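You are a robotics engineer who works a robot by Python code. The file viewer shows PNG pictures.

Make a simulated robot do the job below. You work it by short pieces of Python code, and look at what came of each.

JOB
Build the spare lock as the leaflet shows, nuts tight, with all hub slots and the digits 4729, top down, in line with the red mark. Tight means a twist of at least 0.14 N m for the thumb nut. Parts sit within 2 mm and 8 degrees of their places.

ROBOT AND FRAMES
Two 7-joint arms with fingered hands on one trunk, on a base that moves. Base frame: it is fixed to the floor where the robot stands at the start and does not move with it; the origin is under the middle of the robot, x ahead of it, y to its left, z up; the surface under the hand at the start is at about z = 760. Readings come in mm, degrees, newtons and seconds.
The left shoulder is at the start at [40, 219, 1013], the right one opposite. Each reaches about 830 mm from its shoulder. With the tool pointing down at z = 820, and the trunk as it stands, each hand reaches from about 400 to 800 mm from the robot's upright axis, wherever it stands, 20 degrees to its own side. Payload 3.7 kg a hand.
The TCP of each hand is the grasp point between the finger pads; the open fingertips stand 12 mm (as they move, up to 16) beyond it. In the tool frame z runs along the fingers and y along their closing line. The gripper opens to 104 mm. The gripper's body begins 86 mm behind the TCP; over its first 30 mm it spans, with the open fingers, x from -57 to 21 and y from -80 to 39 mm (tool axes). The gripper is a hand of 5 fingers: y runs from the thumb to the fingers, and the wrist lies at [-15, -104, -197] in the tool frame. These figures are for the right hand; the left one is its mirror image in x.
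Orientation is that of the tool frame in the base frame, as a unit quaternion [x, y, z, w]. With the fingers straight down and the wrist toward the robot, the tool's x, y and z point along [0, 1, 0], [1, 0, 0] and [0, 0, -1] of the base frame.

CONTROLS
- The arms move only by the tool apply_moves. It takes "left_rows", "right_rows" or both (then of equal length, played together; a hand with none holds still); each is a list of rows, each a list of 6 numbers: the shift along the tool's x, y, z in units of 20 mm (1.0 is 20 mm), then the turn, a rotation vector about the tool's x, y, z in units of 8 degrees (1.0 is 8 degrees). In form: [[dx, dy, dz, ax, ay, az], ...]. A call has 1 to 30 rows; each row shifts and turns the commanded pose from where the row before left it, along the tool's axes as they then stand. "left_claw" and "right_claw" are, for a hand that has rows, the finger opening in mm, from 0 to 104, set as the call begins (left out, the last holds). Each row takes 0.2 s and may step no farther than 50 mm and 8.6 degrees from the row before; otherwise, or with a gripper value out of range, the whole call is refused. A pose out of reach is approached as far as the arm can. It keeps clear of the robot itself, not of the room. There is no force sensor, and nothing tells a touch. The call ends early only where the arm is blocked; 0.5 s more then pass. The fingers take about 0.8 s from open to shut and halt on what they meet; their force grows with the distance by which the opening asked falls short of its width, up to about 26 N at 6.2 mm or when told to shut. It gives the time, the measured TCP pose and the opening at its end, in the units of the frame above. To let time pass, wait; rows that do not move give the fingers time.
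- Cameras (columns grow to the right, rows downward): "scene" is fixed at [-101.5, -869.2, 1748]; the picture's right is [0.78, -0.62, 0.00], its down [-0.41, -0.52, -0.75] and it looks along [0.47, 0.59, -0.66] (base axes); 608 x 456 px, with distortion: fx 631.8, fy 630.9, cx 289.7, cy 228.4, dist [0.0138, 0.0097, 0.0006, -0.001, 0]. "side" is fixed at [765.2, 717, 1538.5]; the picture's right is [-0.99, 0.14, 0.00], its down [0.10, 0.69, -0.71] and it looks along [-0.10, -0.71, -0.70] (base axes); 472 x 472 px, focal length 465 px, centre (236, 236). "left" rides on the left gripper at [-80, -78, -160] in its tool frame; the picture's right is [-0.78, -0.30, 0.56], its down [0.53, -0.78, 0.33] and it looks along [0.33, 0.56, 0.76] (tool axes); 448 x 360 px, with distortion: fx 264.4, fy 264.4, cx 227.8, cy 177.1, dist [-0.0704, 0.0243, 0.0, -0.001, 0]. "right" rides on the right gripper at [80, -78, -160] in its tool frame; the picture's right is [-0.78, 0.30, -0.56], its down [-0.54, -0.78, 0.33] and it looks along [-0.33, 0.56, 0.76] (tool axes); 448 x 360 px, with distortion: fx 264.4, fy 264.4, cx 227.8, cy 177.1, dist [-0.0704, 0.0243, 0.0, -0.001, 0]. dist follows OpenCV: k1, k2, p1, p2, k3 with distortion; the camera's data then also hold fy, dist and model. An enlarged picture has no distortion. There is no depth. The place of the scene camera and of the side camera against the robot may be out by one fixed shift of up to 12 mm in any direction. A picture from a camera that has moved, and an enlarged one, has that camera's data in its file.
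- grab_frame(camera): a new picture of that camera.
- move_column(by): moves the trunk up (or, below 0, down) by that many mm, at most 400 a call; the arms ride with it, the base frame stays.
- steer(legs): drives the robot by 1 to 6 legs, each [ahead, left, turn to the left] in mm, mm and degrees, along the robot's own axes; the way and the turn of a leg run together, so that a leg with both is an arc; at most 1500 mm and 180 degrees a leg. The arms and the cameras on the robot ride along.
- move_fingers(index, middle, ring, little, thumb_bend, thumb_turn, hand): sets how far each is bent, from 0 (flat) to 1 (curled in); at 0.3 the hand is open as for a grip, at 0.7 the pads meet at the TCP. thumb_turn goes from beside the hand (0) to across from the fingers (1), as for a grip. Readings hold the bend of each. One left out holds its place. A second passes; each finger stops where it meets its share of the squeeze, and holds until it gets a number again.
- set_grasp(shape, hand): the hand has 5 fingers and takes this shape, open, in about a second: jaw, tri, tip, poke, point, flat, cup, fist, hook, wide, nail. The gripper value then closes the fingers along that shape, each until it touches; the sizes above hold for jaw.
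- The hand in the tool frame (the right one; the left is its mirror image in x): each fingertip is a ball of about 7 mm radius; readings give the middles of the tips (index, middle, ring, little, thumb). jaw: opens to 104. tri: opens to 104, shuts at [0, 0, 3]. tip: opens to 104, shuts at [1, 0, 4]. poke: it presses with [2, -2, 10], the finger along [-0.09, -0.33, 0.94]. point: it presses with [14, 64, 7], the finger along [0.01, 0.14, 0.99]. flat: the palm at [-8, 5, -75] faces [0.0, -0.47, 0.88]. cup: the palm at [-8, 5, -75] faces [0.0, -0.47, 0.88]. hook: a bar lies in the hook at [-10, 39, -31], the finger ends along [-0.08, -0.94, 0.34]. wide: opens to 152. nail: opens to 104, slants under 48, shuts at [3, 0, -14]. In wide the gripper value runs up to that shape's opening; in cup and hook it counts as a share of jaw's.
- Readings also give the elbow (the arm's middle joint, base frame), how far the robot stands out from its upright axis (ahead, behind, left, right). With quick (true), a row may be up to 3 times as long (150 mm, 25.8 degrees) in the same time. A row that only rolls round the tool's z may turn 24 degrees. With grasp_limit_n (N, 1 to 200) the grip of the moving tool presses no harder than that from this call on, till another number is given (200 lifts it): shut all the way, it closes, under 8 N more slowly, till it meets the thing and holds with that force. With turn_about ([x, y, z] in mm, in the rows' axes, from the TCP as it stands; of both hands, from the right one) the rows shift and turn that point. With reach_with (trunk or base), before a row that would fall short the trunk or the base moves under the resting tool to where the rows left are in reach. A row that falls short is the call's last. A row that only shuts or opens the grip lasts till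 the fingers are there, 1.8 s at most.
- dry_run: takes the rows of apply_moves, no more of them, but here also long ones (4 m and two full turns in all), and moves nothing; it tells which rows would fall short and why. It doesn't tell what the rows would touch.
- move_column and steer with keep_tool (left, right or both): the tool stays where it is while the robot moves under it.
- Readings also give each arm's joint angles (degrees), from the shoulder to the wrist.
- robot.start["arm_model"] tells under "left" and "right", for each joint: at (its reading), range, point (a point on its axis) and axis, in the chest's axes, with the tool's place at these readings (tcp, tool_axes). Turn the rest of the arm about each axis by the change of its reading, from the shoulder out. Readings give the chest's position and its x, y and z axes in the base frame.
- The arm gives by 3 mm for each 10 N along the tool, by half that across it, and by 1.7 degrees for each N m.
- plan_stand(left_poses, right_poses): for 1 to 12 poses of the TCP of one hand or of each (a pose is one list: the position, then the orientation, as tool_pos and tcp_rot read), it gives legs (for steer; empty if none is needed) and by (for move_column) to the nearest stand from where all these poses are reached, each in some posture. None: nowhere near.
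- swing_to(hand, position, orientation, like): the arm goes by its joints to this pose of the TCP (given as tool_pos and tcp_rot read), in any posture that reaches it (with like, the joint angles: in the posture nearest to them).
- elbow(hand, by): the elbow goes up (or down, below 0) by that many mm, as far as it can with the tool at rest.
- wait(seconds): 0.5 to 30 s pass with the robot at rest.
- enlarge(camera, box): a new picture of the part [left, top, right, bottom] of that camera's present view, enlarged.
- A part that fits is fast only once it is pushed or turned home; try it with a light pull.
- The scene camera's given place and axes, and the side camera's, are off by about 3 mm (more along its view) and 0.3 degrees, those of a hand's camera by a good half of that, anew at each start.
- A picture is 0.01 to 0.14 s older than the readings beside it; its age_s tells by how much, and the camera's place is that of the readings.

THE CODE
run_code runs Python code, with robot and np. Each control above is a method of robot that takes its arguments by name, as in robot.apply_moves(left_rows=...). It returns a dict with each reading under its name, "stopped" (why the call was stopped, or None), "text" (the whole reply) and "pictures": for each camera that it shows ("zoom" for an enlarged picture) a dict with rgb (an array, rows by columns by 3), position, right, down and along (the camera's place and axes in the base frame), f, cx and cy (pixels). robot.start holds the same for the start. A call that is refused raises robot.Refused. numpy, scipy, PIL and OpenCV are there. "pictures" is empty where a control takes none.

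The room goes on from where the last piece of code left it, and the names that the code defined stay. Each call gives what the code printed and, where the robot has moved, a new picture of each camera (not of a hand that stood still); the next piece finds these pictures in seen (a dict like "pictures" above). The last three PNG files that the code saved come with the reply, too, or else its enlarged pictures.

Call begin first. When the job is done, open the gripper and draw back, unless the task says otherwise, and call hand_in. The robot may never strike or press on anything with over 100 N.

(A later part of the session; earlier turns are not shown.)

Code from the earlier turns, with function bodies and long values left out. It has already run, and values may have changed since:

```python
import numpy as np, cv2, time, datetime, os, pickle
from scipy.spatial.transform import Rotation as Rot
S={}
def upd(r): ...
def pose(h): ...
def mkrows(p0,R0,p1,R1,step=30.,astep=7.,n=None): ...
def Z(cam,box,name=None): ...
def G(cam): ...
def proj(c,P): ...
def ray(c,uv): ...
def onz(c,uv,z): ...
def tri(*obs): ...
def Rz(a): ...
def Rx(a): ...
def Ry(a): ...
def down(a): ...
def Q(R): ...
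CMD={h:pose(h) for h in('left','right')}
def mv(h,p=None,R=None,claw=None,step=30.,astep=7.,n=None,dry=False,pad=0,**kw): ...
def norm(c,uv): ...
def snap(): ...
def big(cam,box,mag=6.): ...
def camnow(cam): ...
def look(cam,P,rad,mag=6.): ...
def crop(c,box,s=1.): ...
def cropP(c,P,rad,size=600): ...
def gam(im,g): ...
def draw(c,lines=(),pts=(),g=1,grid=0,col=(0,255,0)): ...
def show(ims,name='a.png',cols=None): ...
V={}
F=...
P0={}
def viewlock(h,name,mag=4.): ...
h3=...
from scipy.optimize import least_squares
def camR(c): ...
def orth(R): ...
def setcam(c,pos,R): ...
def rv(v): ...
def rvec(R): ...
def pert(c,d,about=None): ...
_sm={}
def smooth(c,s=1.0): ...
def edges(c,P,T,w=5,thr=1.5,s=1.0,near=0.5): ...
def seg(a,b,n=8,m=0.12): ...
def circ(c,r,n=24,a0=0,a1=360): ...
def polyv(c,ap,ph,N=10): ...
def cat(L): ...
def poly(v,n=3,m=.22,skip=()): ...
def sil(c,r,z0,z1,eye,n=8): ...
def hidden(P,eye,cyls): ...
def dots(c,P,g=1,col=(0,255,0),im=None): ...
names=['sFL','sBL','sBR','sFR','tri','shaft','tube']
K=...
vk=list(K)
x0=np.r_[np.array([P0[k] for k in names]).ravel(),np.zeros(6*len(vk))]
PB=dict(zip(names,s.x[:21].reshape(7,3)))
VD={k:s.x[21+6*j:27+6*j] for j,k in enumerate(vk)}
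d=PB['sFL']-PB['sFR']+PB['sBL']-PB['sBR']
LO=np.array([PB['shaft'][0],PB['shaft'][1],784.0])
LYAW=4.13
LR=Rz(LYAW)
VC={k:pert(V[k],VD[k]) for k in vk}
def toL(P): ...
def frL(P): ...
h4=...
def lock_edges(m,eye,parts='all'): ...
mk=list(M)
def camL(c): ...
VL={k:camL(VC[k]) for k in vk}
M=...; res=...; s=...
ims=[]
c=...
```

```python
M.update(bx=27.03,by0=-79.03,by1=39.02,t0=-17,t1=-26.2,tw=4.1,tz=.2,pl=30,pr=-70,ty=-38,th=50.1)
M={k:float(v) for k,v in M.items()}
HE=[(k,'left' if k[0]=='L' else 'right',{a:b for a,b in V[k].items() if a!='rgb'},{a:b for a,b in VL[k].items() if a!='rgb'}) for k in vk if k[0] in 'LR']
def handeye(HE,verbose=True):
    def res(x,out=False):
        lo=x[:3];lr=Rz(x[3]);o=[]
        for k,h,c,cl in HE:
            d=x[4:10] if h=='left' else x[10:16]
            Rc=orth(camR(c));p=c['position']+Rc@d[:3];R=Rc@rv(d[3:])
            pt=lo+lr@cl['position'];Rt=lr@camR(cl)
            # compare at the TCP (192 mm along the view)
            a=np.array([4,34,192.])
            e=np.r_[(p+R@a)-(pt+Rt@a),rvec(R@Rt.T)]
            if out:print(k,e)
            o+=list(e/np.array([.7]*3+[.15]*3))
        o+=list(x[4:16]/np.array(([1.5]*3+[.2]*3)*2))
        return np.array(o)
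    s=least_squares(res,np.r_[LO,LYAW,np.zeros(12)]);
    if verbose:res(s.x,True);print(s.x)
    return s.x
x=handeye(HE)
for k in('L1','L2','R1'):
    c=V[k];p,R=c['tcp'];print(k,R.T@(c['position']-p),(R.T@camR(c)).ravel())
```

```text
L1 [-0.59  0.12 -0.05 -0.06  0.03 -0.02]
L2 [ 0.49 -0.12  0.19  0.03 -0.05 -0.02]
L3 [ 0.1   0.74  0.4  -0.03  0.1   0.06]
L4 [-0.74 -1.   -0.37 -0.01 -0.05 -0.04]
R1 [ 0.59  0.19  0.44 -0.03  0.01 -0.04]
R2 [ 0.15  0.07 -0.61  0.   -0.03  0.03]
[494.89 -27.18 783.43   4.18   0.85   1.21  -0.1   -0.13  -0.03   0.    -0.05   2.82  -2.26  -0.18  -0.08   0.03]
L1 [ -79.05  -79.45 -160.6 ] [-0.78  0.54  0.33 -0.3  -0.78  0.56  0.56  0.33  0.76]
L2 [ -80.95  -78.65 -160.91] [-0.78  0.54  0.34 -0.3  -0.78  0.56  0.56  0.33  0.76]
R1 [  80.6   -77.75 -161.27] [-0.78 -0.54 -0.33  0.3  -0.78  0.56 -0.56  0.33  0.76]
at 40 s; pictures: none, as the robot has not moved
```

```python
LO=x[:3].copy();LYAW=float(x[3]);LR=Rz(LYAW);HD={'left':x[4:10].copy(),'right':x[10:16].copy()}
FIX={n:(frL(VL[k]['position']),LR@camR(VL[k])) for n,k in(('scene','sc'),('side','sd'))}
h5=r'''
def cal(c,cam=None):
    cam=cam or c['cam']
    if c.get('cal'):return c
    if cam in FIX:o=setcam(c,*FIX[cam])
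    else:
        d=HD[cam];Rc=orth(camR(c));o=setcam(c,c['position']+Rc@d[:3],Rc@rv(d[3:]))
    o['cal']=True;o['cam']=cam;return o
def G(cam):
    return cal(robot.grab_frame(camera=cam)['pictures'][cam],cam)
CAMT={'left':(np.array([-80,-78,-160.]),None),'right':(np.array([80,-78,-160.]),None)}
def look(cam,P,rad,mag=6.,c=None):
    c=c or G(cam);P=np.atleast_2d(np.array(P,float));u=np.atleast_2d(proj(c,P));d=((P-c['position'])@c['along']).min();r=rad*c['f']/d
    o=cal(big(cam,[u[:,0].min()-r,u[:,1].min()-r,u[:,0].max()+r,u[:,1].max()+r],mag))
    if cam in('left','right'): o['tcp']=pose(cam);o['cmd']=CMD[cam]
    return o
AM=robot.start['arm_model']
def fk(h,q,full=False):
    m=AM[h];R=np.eye(3);t=np.zeros(3);pts=[];ax=[]
    for i in range(7):
        a=np.array(m['axis'][i]);p=np.array(m['point'][i]);pts.append(R@p+t);ax.append(R@a)
        Ri=rv(a/np.linalg.norm(a)*(q[i]-m['at'][i]));t=R@(p-Ri@p)+t;R=R@Ri
    p=R@np.array(m['tcp'])+t;Rt=R@orth(np.array(m['tool_axes']).T)
    return (p,Rt,np.array(pts),np.array(ax)) if full else (p,Rt)
def chest():
    return np.array(S['chest position']),orth(np.array(S['chest axes']).T)
def ik(h,p,R,q0,ch=None,it=60,margin=2):
    cp,cR=ch or chest();p=cR.T@(np.array(p)-cp);R=cR.T@R;q=np.array(q0,float);rg=np.array(AM[h]['range'])
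    for i in range(it):
        pp,RR,pts,ax=fk(h,q,True);e=np.r_[p-pp,200*np.radians(rvec(R@RR.T))]
        if np.linalg.norm(e)<.3:break
        J=np.vstack([np.cross(ax,pp-pts).T,200*ax.T]);fr=np.ones(7,bool)
        for _ in range(3):
            Jf=J*fr;dq=np.degrees(Jf.T@np.linalg.solve(Jf@Jf.T+100*np.eye(6),e));dq*=min(1,15/max(abs(dq).max(),1e-9))
            bad=((q+dq<rg[:,0]+margin)&(dq<0)&(q<=rg[:,0]+margin+1e-6))|((q+dq>rg[:,1]-margin)&(dq>0)&(q>=rg[:,1]-margin-1e-6))
            if not bad.any():break
            fr&=~bad
        q=np.clip(q+dq,rg[:,0]+margin,rg[:,1]-margin)
    return q,np.linalg.norm(e)
def armpts(h,q,ch=None):
    cp,cR=ch or chest();p,R,pts,ax=fk(h,q,True);return np.vstack([pts,p])@cR.T+cp
'''
open('h5.py','w').write(h5);exec(h5)
for h in('left','right'):
    p,R=fk(h,S[h+'_joint angles']);cp,cR=chest();print(cp+cR@p,S[h+'_tool_pos'],rvec(cR@R@pose(h)[1].T))
mv('right',[500,-360,870],down(10))
c=G('right')
T1=look('right',[[545,-198,775],[553,-355,775],[615,-350,800],[610,-190,775]],25,4)
show(draw(T1,grid=100))
```

```text
[429.31 254.9  979.2 ] [429.5, 253.2, 979.6] [-0.09 -0.01  0.01]
[ 499.7  -135.67  909.82] [498.7, -137.8, 907.2] [-0.25 -0.06 -0.  ]
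right at [ 501.4 -362.3  872. ] err [ 1.4 -2.3  2. ] ang [-0.32 -0.03  0.14] w 17.2
at 42 s; pictures: scene, right, side, a.png
```

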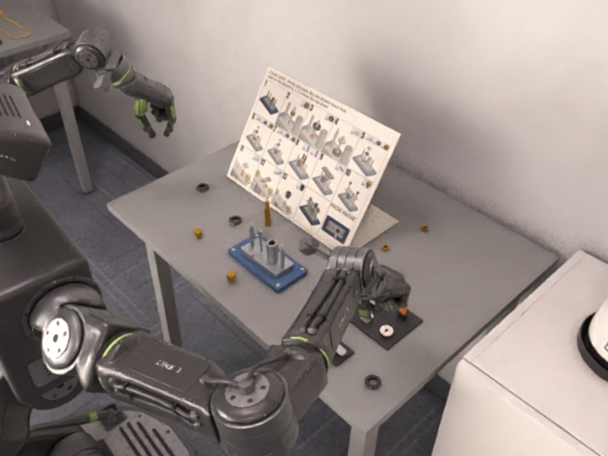

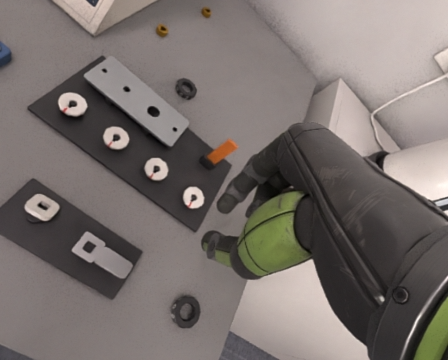

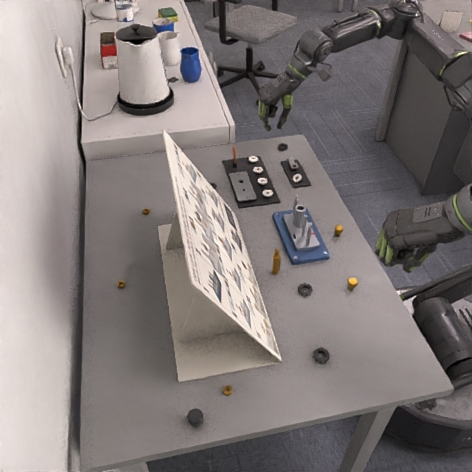

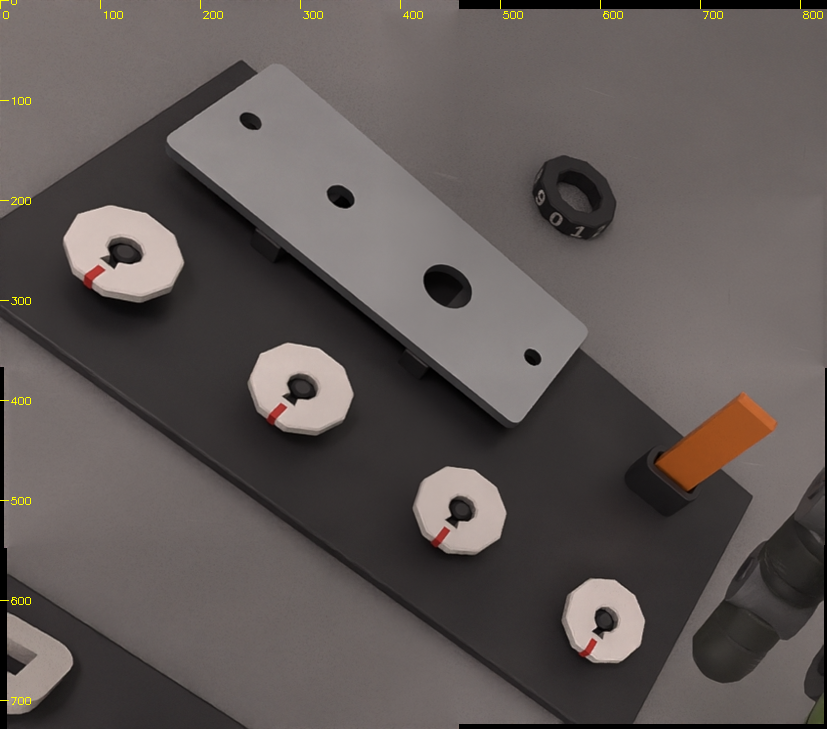

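```python
W4a=look('right',[455,-422,765],22)
WSa=look('right',[553,-305,775],22)
CAMa=look('right',[[452,-255,772],[452,-335,772]],22,5)
show([cropP(W4a,[455,-422,765],28),cropP(WSa,[553,-305,775],28),draw(CAMa,grid=100)])
```

```text
at 42 s; pictures: a.png
```

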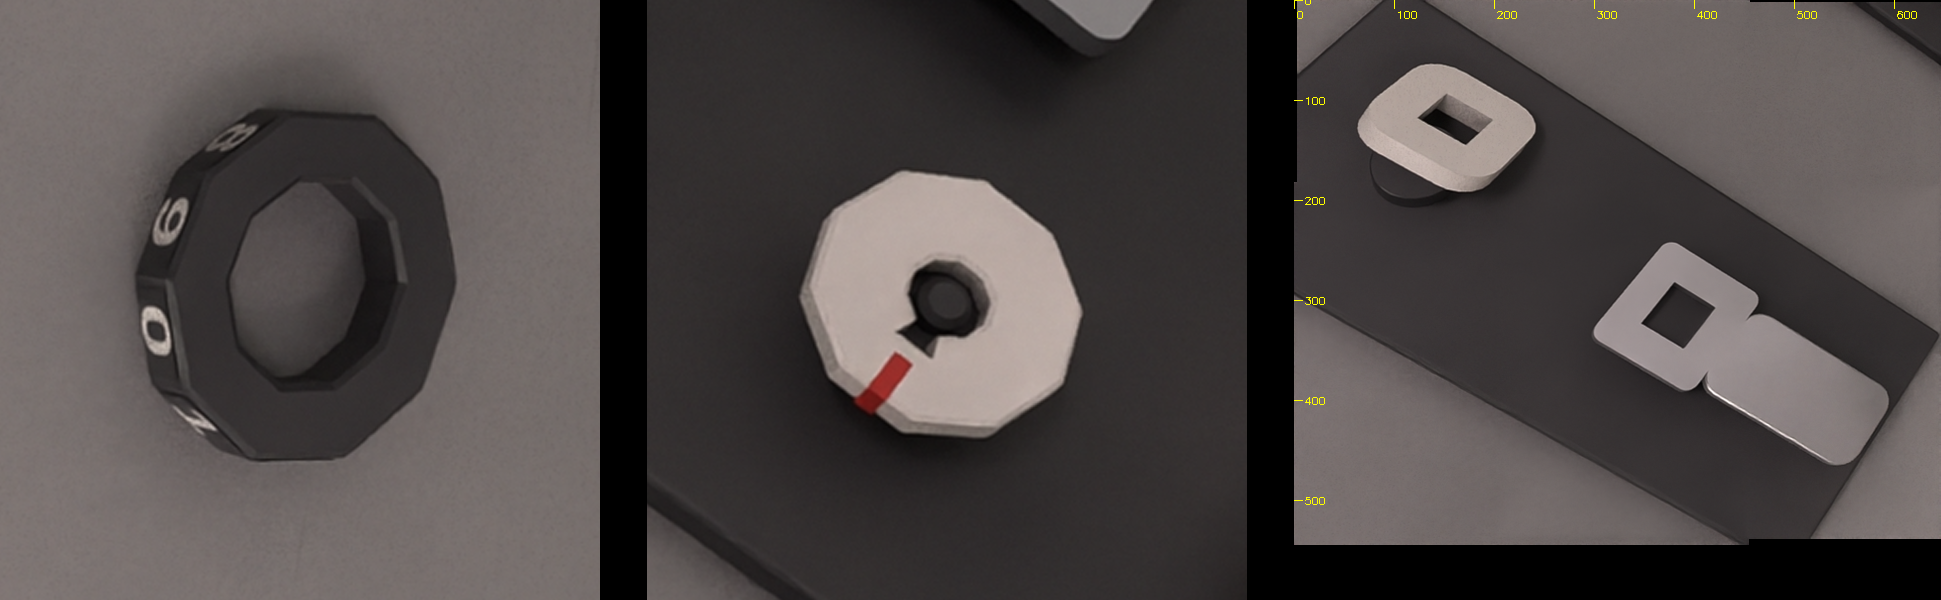

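```python
h6=r'''
def ring_edges(d,eye,n=4):
    """ten-sided ring, origin in the middle of its bottom, slot or digit 0 toward +x; gives samples and which are seen"""
    ao,ai,h=d['ao'],d['ai'],d['h'];c=d.get('c',.2);L=[];vis=[]
    def add(s,v): L.append(s);vis.append(np.broadcast_to(v,len(s[0])))
    vt=polyv([0,0,h-c],ao-c,0);vb=polyv([0,0,c],ao-c,0);it=polyv([0,0,h-c],ai+c,0);ib=polyv([0,0,c],ai+c,0)
    fv=[]
    for i in range(10):
        nn=np.array([np.cos(i*np.pi/5),np.sin(i*np.pi/5),0]);f=(eye-nn*ao)@nn>0;fv.append(f)
        add(seg(vt[i],vt[i+1],n,.2),(not f) or d.get('nearTop',True))
        add(seg(vb[i],vb[i+1],n,.2),f)
        ok=not(d.get('slot') and i in(0,1,9))
        add(seg(it[i],it[i+1],max(2,n-1),.25),ok)
        s=seg(ib[i],ib[i+1],max(2,n-1),.25);q=s[0]+(eye-s[0])*(h/(eye[2]-0.))
        add(s,ok&(not f)&(np.linalg.norm(q[:,:2],axis=1)<ai-.3)&d.get('innerBottom',True))
    vo=polyv([0,0,0],ao-c*.3,0)
    for i in range(10):
        add(seg(vo[i],vo[i]+[0,0,h],3,.25),fv[i]!=fv[i-1])
    if d.get('slot'):
        x1,w1,x0,w0=d['slot']
        add(seg([x1,-w1,h],[x1,w1,h],3,.25),True);add(seg([x0,w0,h],[x1,w1,h],2,.35),True);add(seg([x0,-w0,h],[x1,-w1,h],2,.35),True)
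    P,T=cat(L);return P,T,np.concatenate(vis)
def fitobj(views,model,d,p,R,free='xya',dims=(),ws=(6,4,2.5),mask=None,verbose=True,thr=1.5,prior=None):
    """edge fit of a rigid thing; free: x y z, a (yaw), t (tilt)"""
    p=np.array(p,float);R=R.copy();d=dict(d)
    idx=[i for i,k in enumerate('xyztta') if k in free]
    for w in ws:
        obs=[]
        for c in views:
            eye=R.T@(c['position']-p);P,T,v=model(d,eye);Pw=P@R.T+p
            if mask is not None:v=v&mask(c,Pw)
            u,n,wt=edges(c,Pw,T@R.T,w=w,thr=thr);obs.append((eye,u,n,wt*v))
        def un(x):
            e=np.zeros(6);e[idx]=x[:len(idx)];dd=dict(d)
            for k,v in zip(dims,x[len(idx):]):dd[k]=d[k]+v
            return p+e[:3],rv(e[3:])@R,dd
        def res(x):
            pp,RR,dd=un(x);o=[]
            for c,(eye,u,n,wt) in zip(views,obs):
                P=model(dd,eye)[0];o.append((((proj(c,P@RR.T+pp)-u)*n).sum(1)*wt)[wt>0])
            o.append(x*0.02)
            if prior:o.append(prior(pp,RR))
            return np.concatenate(o)
        s=least_squares(res,np.zeros(len(idx)+len(dims)),loss='cauchy',f_scale=max(.5,w/4))
        p,R,d=un(s.x)
    if verbose:print('p',p,'yaw %.1f'%yawof(R),'axis',R[:,2]*57.3,{k:round(float(d[k]),2) for k in dims},'med %.2f'%np.median(abs(s.fun)),'n',len(s.fun),'in %.2f'%np.mean(abs(s.fun)<.8))
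    return p,R,d
def yawof(R): return float(np.degrees(np.arctan2(R[1,0]-R[0,1],R[0,0]+R[1,1])))
def over(c,model,d,p,R,rad=None,size=600,g=1,mask=None,ctr=None):
    ctr=p+R@[0,0,d.get('h',0)/2] if ctr is None else ctr
    cc=cropP(c,ctr,rad,size) if rad else c
    P,T,v=model(d,R.T@(c['position']-p));Pw=P@R.T+p
    if mask is not None:v=v&mask(c,Pw)
    return dots(cc,Pw[v],g)
def search(views,model,d,p,R,rng=3,step=.5,yaws=np.arange(-18,18,4.),mask=None,zs=(0,)):
    """coarse search on gradient across the model's edges"""
    gs=[]
    for c in views:
        im=smooth(c,1.5);gs.append((cv2.Sobel(im,cv2.CV_32F,1,0)/8,cv2.Sobel(im,cv2.CV_32F,0,1)/8))
    g=np.arange(-rng,rng+1e-6,step);D=np.array([[a,b,z] for a in g for b in g for z in zs]);best=(-1,)
    for a in yaws:
        Ra=Rz(a)@R;sc=np.zeros(len(D))
        for c,(gx,gy) in zip(views,gs):
            P,T,v=model(d,Ra.T@(c['position']-p));Pw=P@Ra.T+p
            if mask is not None:v=v&mask(c,Pw)
            Pw=Pw[v];u=proj(c,Pw);t=proj(c,Pw+.05*T[v]@Ra.T)-u;t/=np.linalg.norm(t,axis=1)[:,None]
            du=proj(c,p+D)-proj(c,p);q=(u[None]+np.atleast_2d(du)[:,None]).astype(np.float32)
            X=cv2.remap(gx,q[...,0],q[...,1],cv2.INTER_LINEAR);Y=cv2.remap(gy,q[...,0],q[...,1],cv2.INTER_LINEAR)
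            m=np.linalg.norm(-X*t[None,:,1,None]+Y*t[None,:,0,None],axis=2);sc+=np.sqrt(np.minimum(m,15)).mean(1)
        i=sc.argmax()
        if sc[i]>best[0]:best=(sc[i],p+D[i],Ra)
    return best[1],best[2]
'''
open('h6.py','w').write(h6);exec(h6)
W4b=look('side',[455,-422,765],22);WSb=look('side',[553,-305,775],22)
WH=dict(ao=14,ai=8.5,h=8,c=.2)
p0=onz(cropP(W4a,[455,-422,765],28),(312,283),767.5);p0[2]=759.5
p,R=search([W4a],ring_edges,WH,p0,np.eye(3))
p,R,dW=fitobj([W4a],ring_edges,WH,p,R,'xya',('ao','ai','h'))
im1=over(W4a,ring_edges,dW,p,R,24,g=.7);im2=over(W4b,ring_edges,dW,p,R,24,g=.7)
u=(950-647,298)
print(tri((cropP(WSa,[553,-305,775],28),u),(WSb,proj(WSb,[553,-305,775]))))
show([im1,im2,draw(cropP(WSb,[553,-305,775],28),grid=100)])
```

```text
p [ 456.74 -421.74  759.5 ] yaw -8.0 axis [ 0.   0.  57.3] {'ao': 14.59, 'ai': 8.1, 'h': 7.27} med 0.26 n 113 in 0.78
(array([ 553.14, -305.  ,  775.13]), [0.16, 0.16])
at 42 s; pictures: a.png
```

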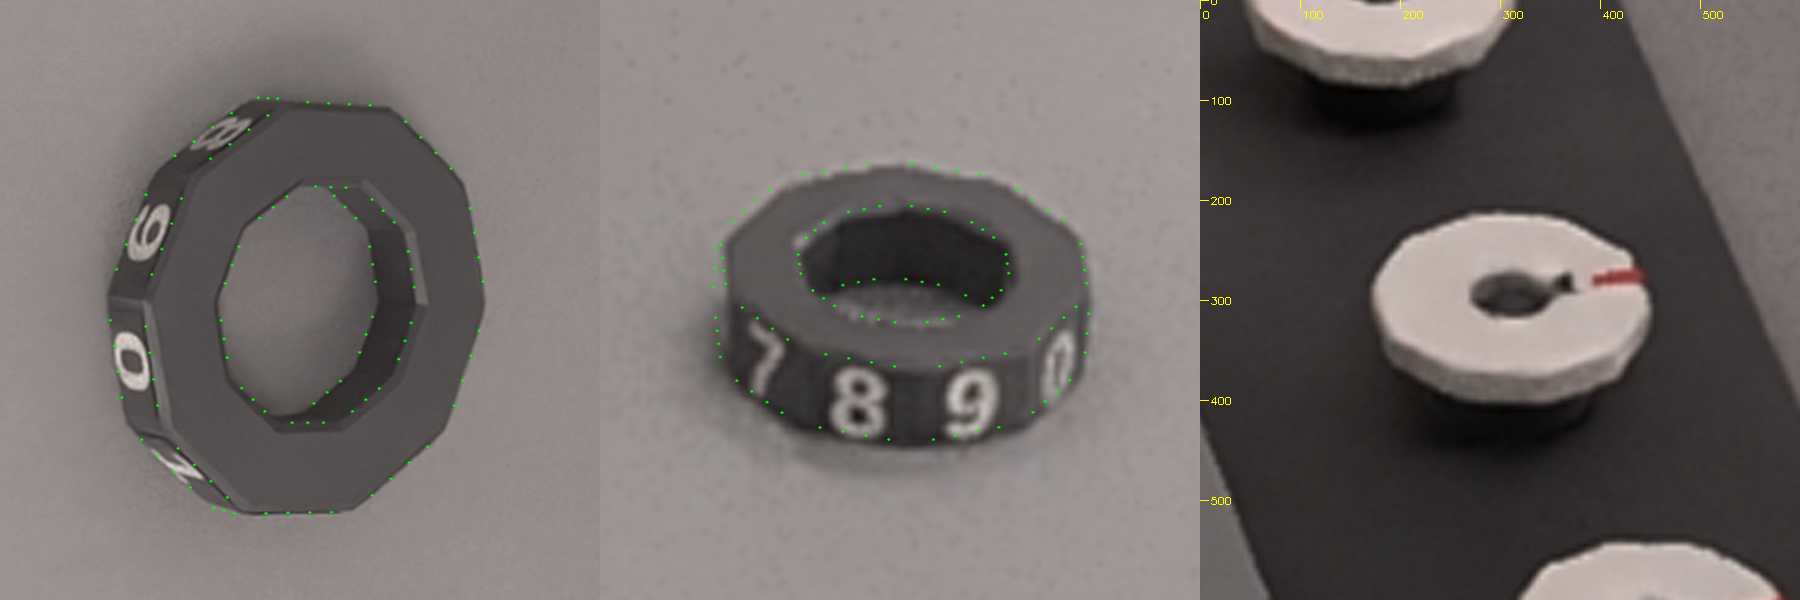

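```python
WS=dict(ao=12,ai=3.8,h=3,c=.1,slot=(6,2,3.8,1.2),innerBottom=False)
p,R=search([WSa],ring_edges,WS,np.array([553,-305,772.]),Rz(184))
p,R,dS=fitobj([WSa,WSb],ring_edges,WS,p,R,'xyza',('ao','ai','h'))
im1=over(WSa,ring_edges,dS,p,R,18);im2=over(WSb,ring_edges,dS,p,R,18)
sc=G('scene');sd=G('side')
HA=look('scene',[737,-178,764],25);HB=look('scene',[857,-188,764],25);HBs=look('side',[857,-188,764],25);HCs=look('side',[915,43,764],25);HDs=look('side',[720,318,764],25)
show([im1,im2])
show([draw(cropP(c,P,20,400),grid=100) for c,P in[(HA,[737,-178,764]),(HB,[857,-188,764]),(HBs,[857,-188,764]),(HCs,[915,43,764]),(HDs,[720,318,764])]],'b.png')
for n,a,b in [('cab front',(461,358),(235,125)),('leaf TL',(268,66),(189,283)),('leaf TR',(401,133),(165,131)),('leaf BL',(227,177),(281,359)),('stand BR',(400,222),(158,225))]:
    print(n,*tri((sc,a),(sd,b)))
print(onz(sc,(343,258),760),onz(sd,(178,381),760),onz(sd,(281,360),760))
for a in [(107,205),(366,431),(557,259)]:print(onz(sc,a,759.5))
for a in [(454,394),(85,163),(81,470),(305,135)]:print(onz(sd,a,759.5))
```

```text
p [ 552.74 -304.98  772.71] yaw -175.5 axis [ 0.   0.  57.3] {'ao': 12.52, 'ai': 3.62, 'h': 3.35} med 0.32 n 191 in 0.69
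cab front [ 591.57 -501.48  803.31] [5.04, 5.04]
leaf TL [ 761.08  286.26 1024.11] [2.63, 2.63]
leaf TR [ 786.68 -130.45 1023.94] [3.82, 3.82]
leaf BL [608.64 271.17 763.42] [1.33, 1.33]
stand BR [ 828.9  -133.48  762.17] [0.69, 0.69]
[ 640.04 -139.83  760.  ] [802.02 286.02 760.  ] [609.57 270.55 760.  ]
[312.61 362.44 759.5 ]
[ 379.12 -484.98  759.5 ]
[1015.12 -439.93  759.5 ]
[321.95 379.59 759.5 ]
[1028.04 -426.14  759.5 ]
[960.58 416.24 759.5 ]
[ 373.75 -480.4   759.5 ]
at 42 s; pictures: a.png, b.png
```

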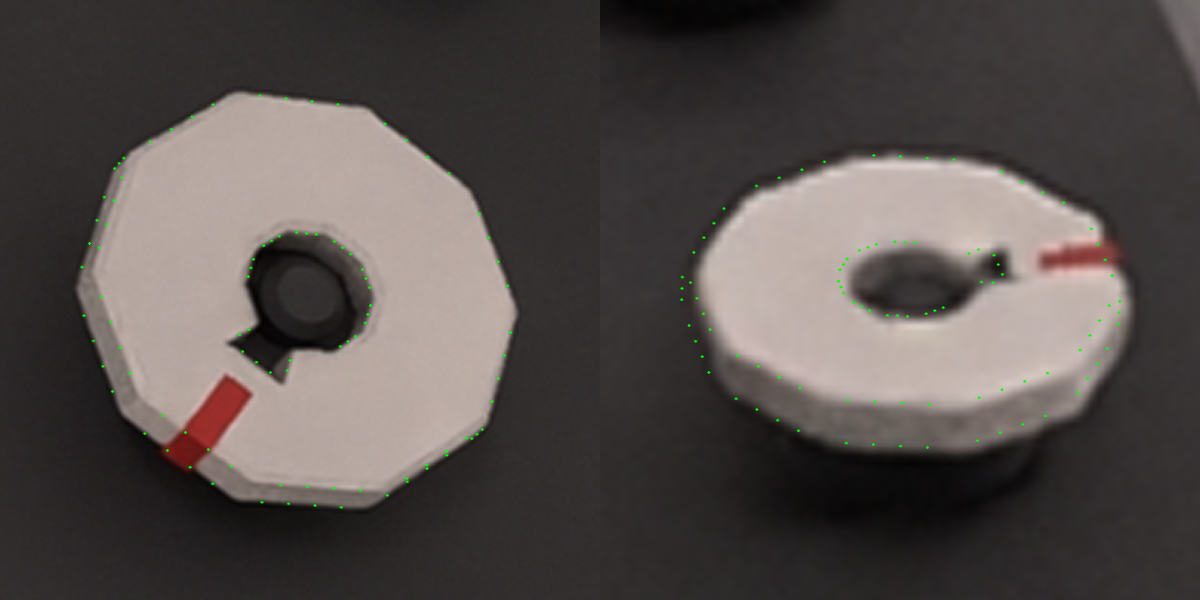

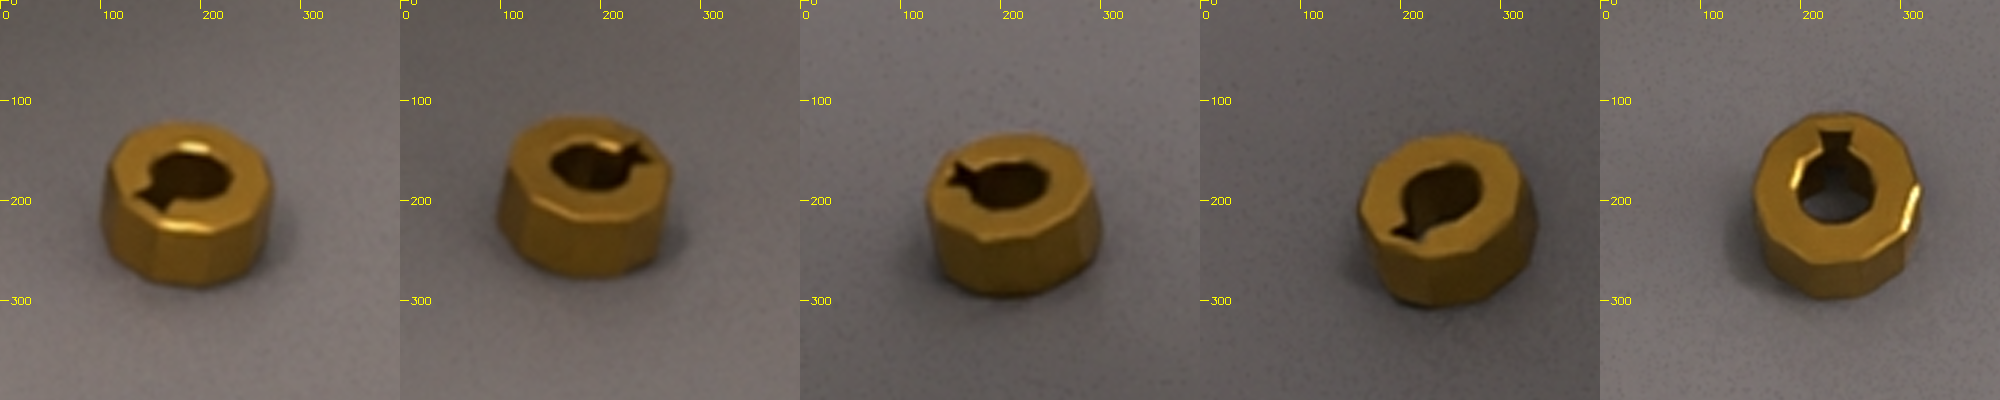

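```python
WS.update(ao=12.4,ai=3.65,h=3.5,slot=(5.9,1.9,3.65,1.19))
HUB=dict(ao=7.8,ai=3.65,h=8,c=.15,slot=(5.9,1.9,3.65,1.19),innerBottom=False)
hubs={};ims=[]
for n,c,P,u,us in[('A',HA,[737,-178,764],(190,176),(150,201)),('B',HB,[857,-188,764],(188,167),(244,153)),('Bs',HBs,[857,-188,764],(210,186),(152,174)),('C',HCs,[915,43,764],(242,194),(206,238)),('D',HDs,[720,318,764],(236,186),(236,130))]:
    cc=cropP(c,P,20,400);p=onz(cc,u,767.5);q=onz(cc,us,767.5)-p;yaw=np.degrees(np.arctan2(q[1],q[0]));p[2]=759.5
    p,R,_=fitobj([c],ring_edges,HUB,p,Rz(yaw),'xya',ws=(3,2));hubs[n]=(p,yawof(R));print(n,yaw)
    ims.append(over(c,ring_edges,HUB,p,R,14,380))
show(ims)
```

```text
p [ 735.59 -177.35  759.5 ] yaw -177.8 axis [ 0.   0.  57.3] {} med 0.43 n 97 in 0.69
A -178.63165894933744
p [ 856.44 -186.57  759.5 ] yaw -16.4 axis [ 0.   0.  57.3] {} med 0.50 n 97 in 0.74
B -18.580328672824297
p [ 855.79 -186.08  759.5 ] yaw -21.6 axis [ 0.   0.  57.3] {} med 0.41 n 96 in 0.75
Bs -24.964615608851304
p [910.19  45.79 759.5 ] yaw 58.6 axis [ 0.   0.  57.3] {} med 0.33 n 96 in 0.80
C 57.546645138979066
p [716.6 319.2 759.5] yaw -96.8 axis [ 0.   0.  57.3] {} med 0.54 n 92 in 0.64
D -97.35953438705197
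at 42 s; pictures: a.png
```

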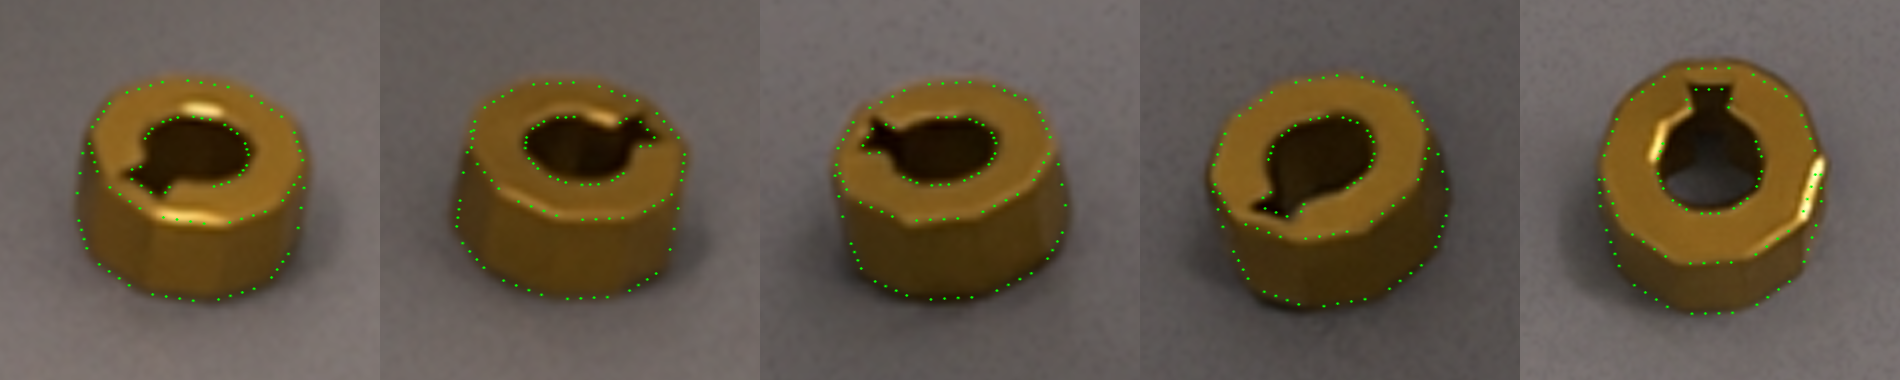

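```python
def MF(h,**k):
    r=upd(robot.move_fingers(hand=h,**k));print(k,'->',S[h+'_bend'],S[h+'_fingertips'],S[h+'_width'],S[h+'_shape']);return r
mv('right',[430,-330,930],down(10),claw=30)
upd(robot.wait(seconds=.5));print(S['right_bend'],S['right_fingertips'])
MF('right',middle=.2,ring=.2,little=.2)
MF('right',index=.64,thumb_bend=.63)
MF('right',index=.7,thumb_bend=.7)
MF('right',index=.58,thumb_bend=.58)
MF('right',index=.5,thumb_bend=.5)
MF('right',index=.64,thumb_bend=.64,middle=.1,ring=.1,little=.1)
```

```text
right at [ 428.7 -328.   933.1] err [-1.3  2.   3.1] ang [-0.25  0.06  0.14] w 30.6
[0.58, 0.93, 0.95, 0.96, 0.59, 1.0] [[0.9, 22.1, 3.9], [-8.4, -4.2, -46.7], [-25.6, -6.9, -54.7], [-35.9, -8.0, -60.6], [-0.1, -22.8, 2.6]]
{'middle': 0.2, 'ring': 0.2, 'little': 0.2} -> [0.58, 0.55, 0.66, 0.7, 0.59, 1.0] [[0.9, 22.1, 3.9], [-10.6, 33.9, -8.7], [-27.0, 23.3, -15.0], [-39.6, 18.5, -28.4], [-0.1, -22.8, 2.6]] 30.0 fingers
{'index': 0.64, 'thumb_bend': 0.63} -> [0.64, 0.32, 0.4, 0.53, 0.63, 1.0] [[6.1, 14.9, 4.3], [-10.7, 57.6, -0.5], [-28.0, 48.5, -5.1], [-40.7, 35.5, -19.5], [1.0, -17.7, 3.4]] 17.8 fingers
{'index': 0.7, 'thumb_bend': 0.7} -> [0.7, 0.2, 0.24, 0.38, 0.72, 1.0] [[5.3, 6.8, 3.4], [-11.2, 76.2, 0.2], [-28.3, 70.0, -3.7], [-43.2, 51.6, -17.9], [0.4, -8.1, 3.0]] 1.0 fingers
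{'index': 0.58, 'thumb_bend': 0.58} -> [0.57, 0.2, 0.2, 0.21, 0.58, 1.0] [[6.8, 23.7, 3.9], [-11.2, 76.2, 0.2], [-29.2, 74.1, -5.0], [-45.9, 63.1, -23.0], [0.3, -25.3, 3.2]] 33.5 fingers
{'index': 0.5, 'thumb_bend': 0.5} -> [0.5, 0.2, 0.2, 0.22, 0.58, 1.0] [[6.1, 32.9, 4.0], [-11.2, 76.2, 0.2], [-29.2, 74.1, -5.0], [-45.9, 63.1, -23.0], [-1.1, -33.9, 3.0]] 51.8 fingers
{'index': 0.64, 'thumb_bend': 0.64, 'middle': 0.1, 'ring': 0.1, 'little': 0.1} -> [0.64, 0.1, 0.1, 0.1, 0.65, 1.0] [[6.0, 15.4, 4.5], [-10.7, 92.2, -7.3], [-30.6, 85.8, -12.6], [-49.3, 69.7, -28.9], [1.7, -16.4, 2.4]] 16.1 fingers
at 53 s; pictures: scene, right, side
```

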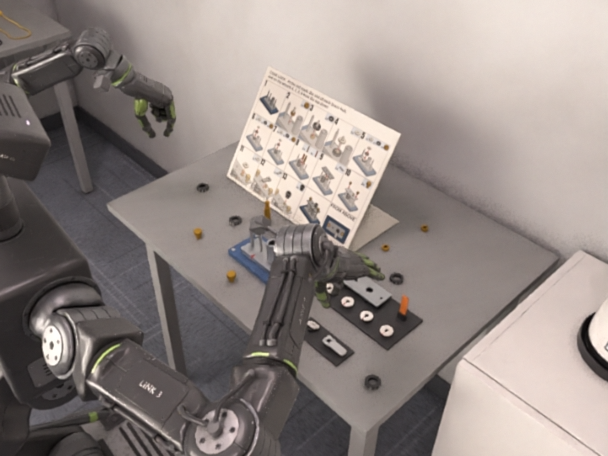

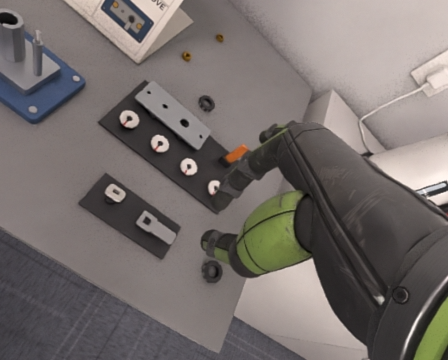

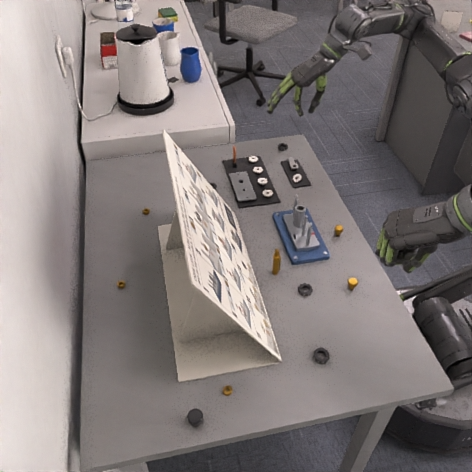

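```python
h7=r'''
OCC=[]   # extra upright occluders in the lock frame
def handmask(c,P,h=None,grow=0):
    """true where P isn't hidden by the fingers of the given hands (rough capsules)"""
    ok=np.ones(len(P),bool);eye=c['position']
    for a,b,r in c.get('caps',[]):
        D=P-eye;L=np.linalg.norm(D,axis=1);D=D/L[:,None]
        for s in np.linspace(0,1,max(2,int(np.linalg.norm(b-a)/3))):
            q=a+(b-a)*s-eye;t=D@q;d=np.linalg.norm(q-D*t[:,None],axis=1)
            ok&=~((d<r+grow)&(t<L+r*.3)&(t>0))
    return ok
def caps(hs=('left','right')):
    o=[]
    for h in hs:
        p,R=pose(h);f=np.array(S[h+'_fingertips']);sx=1 if h=='right' else -1
        W=lambda v:p+R@np.array(v,float)
        i,t=f[0],f[4]
        o+=[(W(i),W(i+[0,6,-20]),8.5),(W(i+[0,6,-20]),W([sx*5,35,-45]),10),(W([sx*5,35,-45]),W([sx*8,15,-85]),12)]
        o+=[(W(t),W(t+[0,-10,-20]),9),(W(t+[0,-10,-20]),W([0,-45,-50]),12),(W([0,-45,-50]),W([0,-35,-100]),18)]
        o+=[(W([-15*sx,0,-90]),W([-15*sx,-100,-195]),42)]
        for k in(1,2,3): o+=[(W(f[k]),W([f[k][0],15,-80]),12)]
    return o
def fixcam(c,ws=(8,4,2.5),verbose=True,free=6,extra=None,sig=(1.5,.3)):
    """refine a camera's place on the lock's edges"""
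    cl=setcam(c,toL(c['position']),LR.T@orth(camR(c)));c0=cl;tot=np.zeros(6)
    for w in ws:
        cl=pert(c0,tot,[0,0,30])
        P,T,cy=lock_edges(M,cl['position']);v=~hidden(P,cl['position'],cy+OCC)&handmask(c,frL(P),grow=1)
        if extra is not None:v&=extra(P,cl['position'])
        P,T=P[v],T[v];u,n,wt=edges(cl,P,T,w=w);k=wt>0;P,u,n,wt=P[k],u[k],n[k],wt[k]
        res=lambda d:np.r_[((proj(pert(c0,d,[0,0,30]),P)-u)*n).sum(1)*wt,d/np.array([sig[0]]*3+[sig[1]]*3)*.5]
        s=least_squares(res,tot,loss='cauchy',f_scale=max(.5,w/4));tot=s.x
    cl=pert(c0,tot,[0,0,30])
    if verbose:print(c.get('cam'),'fix',tot,'n',len(P),'med %.2f'%np.median(abs(s.fun)),'in %.2f'%np.mean(abs(s.fun)<.8))
    o=setcam(c,frL(cl['position']),LR@camR(cl));o['fixP']=frL(P);return o
_look=look
def look(cam,P,rad,mag=6.,c=None):
    o=_look(cam,P,rad,mag,c);o['caps']=caps();return o
CT={}
for h in('left','right'):
    sx=1 if h=='right' else -1
    c=robot.start['pictures'][h];R0=Rot.from_quat(robot.start[h+'_tcp_rot']).as_matrix()
    al=np.array([-.3345*sx,.555,.7617]);dn=np.array([-.5345*sx,-.7775,.3315]);Rc=orth(np.array([np.cross(dn,al),dn,al]).T)
    CT[h]=(np.array([80.*sx,-78,-160])+Rc@HD[h][:3],Rc@rv(HD[h][3:]))
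def tcp_from(c):
    t,Rc=CT[c['cam']];R=camR(c)@Rc.T;return c['position']-R@t,R
'''
open('h7.py','w').write(h7);exec(h7)
for h in('left','right'):
    A=np.mean([V[k]['tcp'][1].T@camR(V[k]) for k in V if k[0]==h[0].upper()],axis=0);print(A.T.round(4), (CT[h][1]@rv(-HD[h][3:])).T.round(4))
Rt=down(LYAW)
mv('right',frL([0,-5,120]),Rt,dry=True)
mv('right',frL([0,-5,120]),Rt);print(S['right_joint angles'])
def where(h='right'):
    c=fixcam(look(h,frL([[0,10,20],[0,-45,20]]),32,3),verbose=False);p,R=tcp_from(c)
    print('true-cmd',p-CMD[h][0],rvec(R@CMD[h][1].T),'| read-cmd',pose(h)[0]-CMD[h][0],'chest',S['chest position']);return c
c=where()
show(dots(c,c['fixP']))
```

```text
[[-0.78 -0.3   0.56]
 [ 0.53 -0.78  0.33]
 [ 0.33  0.56  0.76]] [[-0.78 -0.3   0.56]
 [ 0.53 -0.78  0.33]
 [ 0.33  0.55  0.76]]
[[-0.78  0.3  -0.56]
 [-0.54 -0.78  0.33]
 [-0.33  0.56  0.76]] [[-0.78  0.3  -0.56]
 [-0.53 -0.78  0.33]
 [-0.33  0.55  0.76]]
right hand would fall short: row 10, 11 (row 10: joint 1, 2 at its end (1 is at the shoulder); short by 14.0 mm and 0.0 degrees; another posture of the arm reaches the last pose; with reach_with the robot looks for a place from which the rows are in reach)
right fingertips at the last pose, as now bent (base frame): [[509.0, -25.0, 901.0], [587.0, -36.0, 913.0], [582.0, -57.0, 919.0], [568.0, -76.0, 935.0], [478.0, -33.0, 902.0]]
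right at [486.8 -73.5 908.1] err [ -8.46 -41.34   4.67] ang [-0.08 -0.08  0.92] w 16.1
[-65.1, 146.5, 79.6, 111.5, 74.6, -75.2, 76.3]
true-cmd [ -8.69 -42.48   4.84] [-0.11 -0.03  0.95] | read-cmd [ -8.46 -41.34   4.67] chest [0.9, 1.8, 1005.5]
at 56 s; pictures: scene, right, side, a.png
```

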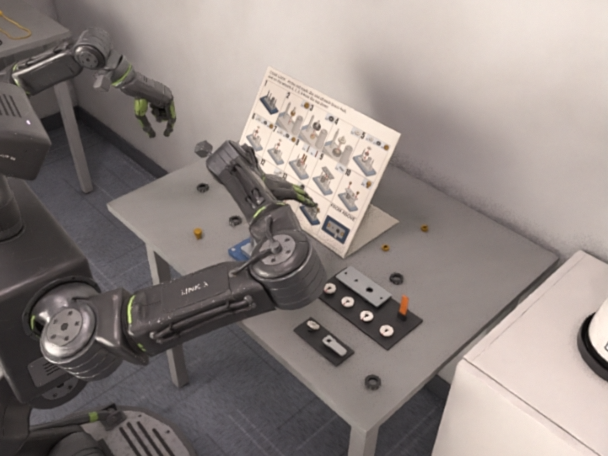

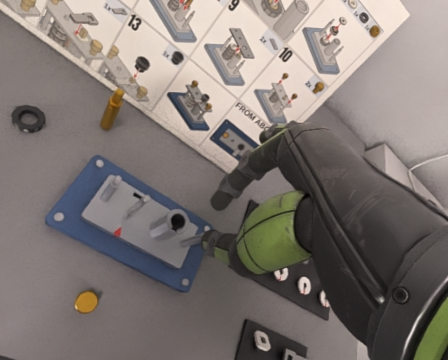

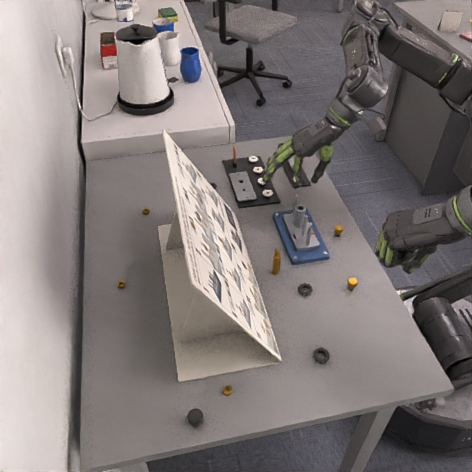

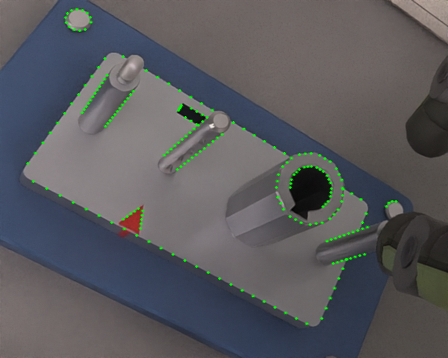

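```python
CMD['right']=pose('right')
ql=np.array([96.6,34.9,-81.2,103.6,79.4,-68.6,31.6]);pl,Rl=fk('left',ql);Mi=np.diag([1,-1,1.])
import itertools
best=[]
for sg in itertools.product((1,-1),repeat=7):
    p,R=fk('right',ql*sg);Rm=Mi@Rl@np.diag([-1,1,1.]);best.append((np.linalg.norm(p-Mi@pl)+3*np.linalg.norm(rvec(R@Rm.T)),sg))
print(sorted(best)[:3])
print(armpts('right',S['right_joint angles']));print(armpts('left',S['left_joint angles']))
```

```text
[(np.float64(4.034551902725769), (1, 1, 1, 1, 1, 1, 1)), (np.float64(228.0617009758149), (1, 1, 1, 1, 1, 1, -1)), (np.float64(287.80816562729274), (1, 1, -1, -1, -1, 1, 1))]
[[  39.9  -146.9  1006.49]
 [  39.87 -215.4  1006.66]
 [ 111.88 -267.83 1040.31]
 [ 291.24 -373.68 1119.86]
 [ 333.05 -287.56 1120.21]
 [ 383.1   -95.38 1106.01]
 [ 416.16  -92.61 1062.1 ]
 [ 486.02  -72.16  908.76]]
[[  39.9   154.3  1005.62]
 [  39.9   222.8  1005.45]
 [  73.58  311.55 1012.06]
 [ 167.91  511.87 1038.04]
 [ 233.26  460.4  1085.56]
 [ 344.48  321.36 1174.51]
 [ 373.4   304.67 1130.83]
 [ 428.53  255.71  977.96]]
at 56 s; pictures: none, as the robot has not moved
```

```python
def mv(h,p=None,R=None,claw=None,step=30.,astep=7.,n=None,dry=False,pad=0,check=True,quiet=False,**kw):
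    p0,R0=CMD[h]
    p1=p0 if p is None else np.array(p,float); R1=R0 if R is None else R
    rows=mkrows(p0,R0,p1,R1,step,astep,n)+[[0.]*6]*pad
    if dry or (check and (np.linalg.norm(p1-p0)>12 or np.linalg.norm(rvec(R1@R0.T))>4)):
        r=robot.dry_run(**{h+'_rows':rows if len(rows)<=30 else mkrows(p0,R0,p1,R1,n=30)})
        ok='every row is in reach' in r['text']
        if dry: print(r['text'].split('\n')[0]); return ok
        if not ok: raise RuntimeError(r['text'])
    for i in range(0,len(rows),30):
        a={h+'_rows':rows[i:i+30]}
        if claw is not None and i==0: a[h+'_claw']=float(claw)
        r=upd(robot.apply_moves(**a,**kw))
        if r['stopped']: break
    CMD[h]=(p1,R1)
    pm,Rm=pose(h);ea=rvec(Rm@R1.T)
    if not quiet:print(h,'at',pm,'err',pm-p1,'ang',ea,'w',S[h+'_width'],'q',np.round(S[h+'_joint angles']).astype(int))
    extra=[l for l in r['text'].split('\n') if l.split(':')[0] not in r and l.strip()]
    if extra:print('NOTE',extra)
    if r['stopped'] or np.linalg.norm(pm-p1)>9:
        CMD[h]=pose(h);raise RuntimeError('off target: '+str(r['stopped']))
    return r
mv('right',[430,-250,960],down(10))
mv('right',[300,-520,1000],down(0))
q0=np.array(S['right_joint angles']);p,R=pose('right')
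for like in([100,70,-70,105,85,-95,35],[60,75,-40,105,85,-95,35]):
    q1,e=ik('right',p,R,like);print(q1,e)
    for s in np.linspace(0,1,7):
        a=armpts('right',q0+(q1-q0)*s);print(a[3],a[5],a[7])
```

```text
right at [ 429.1 -251.9  962.4] err [-0.9 -1.9  2.4] ang [-0.15 -0.18 -0.18] w 16.1 q [-44 113  68 122  89 -72  46]
right at [ 297.9 -524.1 1001. ] err [-2.1 -4.1  1. ] ang [ 0.08 -0.41  0.  ] w 16.1 q [ -26   76   80  106   88 -106    3]
[104.14 105.6  -62.93 105.41  97.23 -92.83   1.53] 0.17571594891400086
[  15.96 -529.37  961.39] [ 189.97 -535.68 1197.53] [ 296.03 -520.62 1001.15]
[  46.6  -532.6   980.18] [ 226.18 -507.93 1210.88] [ 331.75 -487.52 1014.72]
[  57.76 -533.82 1007.77] [ 243.49 -483.05 1229.14] [ 348.04 -469.04 1031.88]
[  48.68 -533.75 1032.46] [ 243.8  -472.14 1242.72] [ 347.55 -469.37 1044.56]
[  24.34 -532.75 1043.9 ] [ 231.23 -480.47 1245.25] [ 334.2  -485.54 1046.73]
[  -5.84 -530.67 1035.51] [ 211.08 -505.86 1231.5 ] [ 314.2  -508.15 1033.01]
[ -30.15 -526.97 1006.12] [ 192.02 -539.24 1197.36] [ 297.92 -523.96 1000.91]
[ 66.14 116.58 -41.62 105.38 110.45 -75.02  -2.88] 0.009337361944661815
[  15.96 -529.37  961.39] [ 189.97 -535.68 1197.53] [ 296.03 -520.62 1001.15]
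[  43.81 -533.56  990.23] [ 234.62 -502.33 1210.9 ] [ 338.59 -479.36 1014.18]
[  52.69 -533.92 1025.73] [ 259.79 -473.53 1224.58] [ 360.   -452.55 1025.69]
[  41.69 -531.13 1059.59] [ 267.31 -460.28 1233.24] [ 364.27 -446.49 1032.13]
[  13.04 -525.62 1083.91] [ 258.4  -468.44 1234.27] [ 354.   -461.19 1032.17]
[ -28.22 -517.42 1092.18] [ 232.91 -497.23 1224.42] [ 330.73 -490.56 1023.36]
[ -74.89 -506.19 1080.16] [ 192.   -539.33 1197.44] [ 297.9 -524.1 1001. ]
at 60 s; pictures: scene, right, side
```

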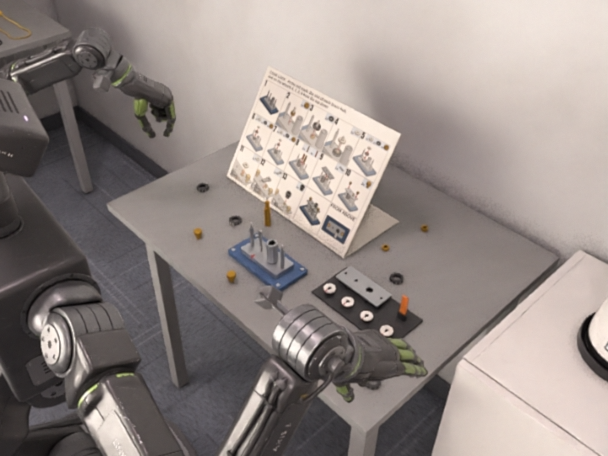

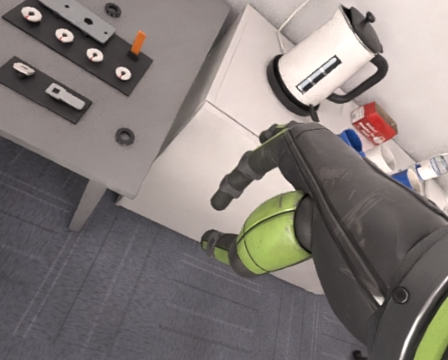

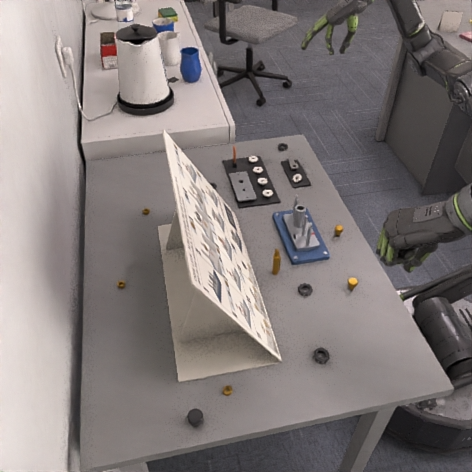

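```python
def swing(h,p,R,like=None):
    a=dict(hand=h,position=[float(v) for v in p],orientation=Q(R))
    if like is not None:a['like']=[float(v) for v in like]
    r=upd(robot.swing_to(**a));CMD[h]=(np.array(p,float),R);pm,Rm=pose(h)
    print(h,'at',pm,'err',pm-p,rvec(Rm@R.T),S[h+'_joint angles']);return r
swing('right',[300,-520,1000],down(0),[104,105,-63,105,97,-93,2])
mv('right',[430,-250,960],down(20))
Rt=down(LYAW+36)
mv('right',frL([0,-5,110]),Rt)
c=where()
for d in ([.5,0,0],[.5,0,0],[-.5,0,0],[-.5,0,0],[0,.5,0],[0,.5,0],[0,-1,0],[0,0,-10],[0,0,-10],[0,0,20]):
    mv('right',CMD['right'][0]+d,quiet=True);print(d,end=' ');c=where()
show(dots(c,c['fixP']))
```

```text
right at [ 298.9 -521.8 1000.4] err [-1.1 -1.8  0.4] [-0.08 -0.24 -0.16] [96.5, 106.1, -56.4, 106.0, 98.7, -91.5, 2.5]
right at [ 428.8 -252.5  960.7] err [-1.2 -2.5  0.7] ang [ 0.19 -0.13 -0.21] w 16.1 q [ 92  69 -62 121  86 -83  32]
right at [498.2 -32.3 893.1] err [ 2.94 -0.14 -0.33] ang [-0.06  0.15 -0.24] w 16.1 q [ 86  32 -72 104  72 -75  32]
true-cmd [ 0.3  -0.69 -0.77] [ 0.09  0.04 -0.13] | read-cmd [ 2.94 -0.14 -0.33] chest [-0.0, 0.5, 1019.7]
[0.5, 0, 0] true-cmd [ 0.01 -0.21 -0.64] [ 0.05  0.13 -0.14] | read-cmd [ 2.54  0.26 -0.33] chest [0.2, 0.8, 1019.7]
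[0.5, 0, 0] true-cmd [-0.27 -0.25  0.44] [ 0.09  0.07 -0.14] | read-cmd [0.04 0.56 0.27] chest [0.2, 0.8, 1019.7]
[-0.5, 0, 0] true-cmd [-0.2   0.59  0.38] [ 0.08  0.07 -0.14] | read-cmd [0.54 0.86 0.37] chest [0.2, 0.8, 1019.7]
[-0.5, 0, 0] true-cmd [0.1  0.63 0.43] [ 0.06  0.   -0.12] | read-cmd [1.04 0.86 0.37] chest [0.2, 0.8, 1019.7]
[0, 0.5, 0] true-cmd [-0.91  0.15  0.55] [ 0.1   0.04 -0.12] | read-cmd [-0.16  0.46  1.37] chest [0.2, 0.8, 1019.7]
[0, 0.5, 0] true-cmd [-0.82  1.2   0.35] [ 0.07  0.14 -0.11] | read-cmd [-0.56  2.06  0.67] chest [0.2, 0.8, 1019.7]
[0, -1, 0] true-cmd [-0.33  1.04  1.24] [ 0.04  0.03 -0.11] | read-cmd [0.54 1.76 0.57] chest [0.2, 0.8, 1019.7]
[0, 0, -10] true-cmd [-0.32  0.23  0.37] [ 0.03  0.04 -0.18] | read-cmd [-0.06 -0.44  0.17] chest [0.3, 0.7, 1019.4]
[0, 0, -10] true-cmd [0.12 0.87 0.74] [ 0.    0.09 -0.16] | read-cmd [0.74 1.16 1.87] chest [0.3, 0.8, 1019.3]
[0, 0, 20] true-cmd [ 0.09 -0.16  1.34] [ 0.01  0.07 -0.18] | read-cmd [ 1.14 -0.74  1.77] chest [-0.1, 0.9, 1019.5]
at 76 s; pictures: scene, right, side, a.png
```

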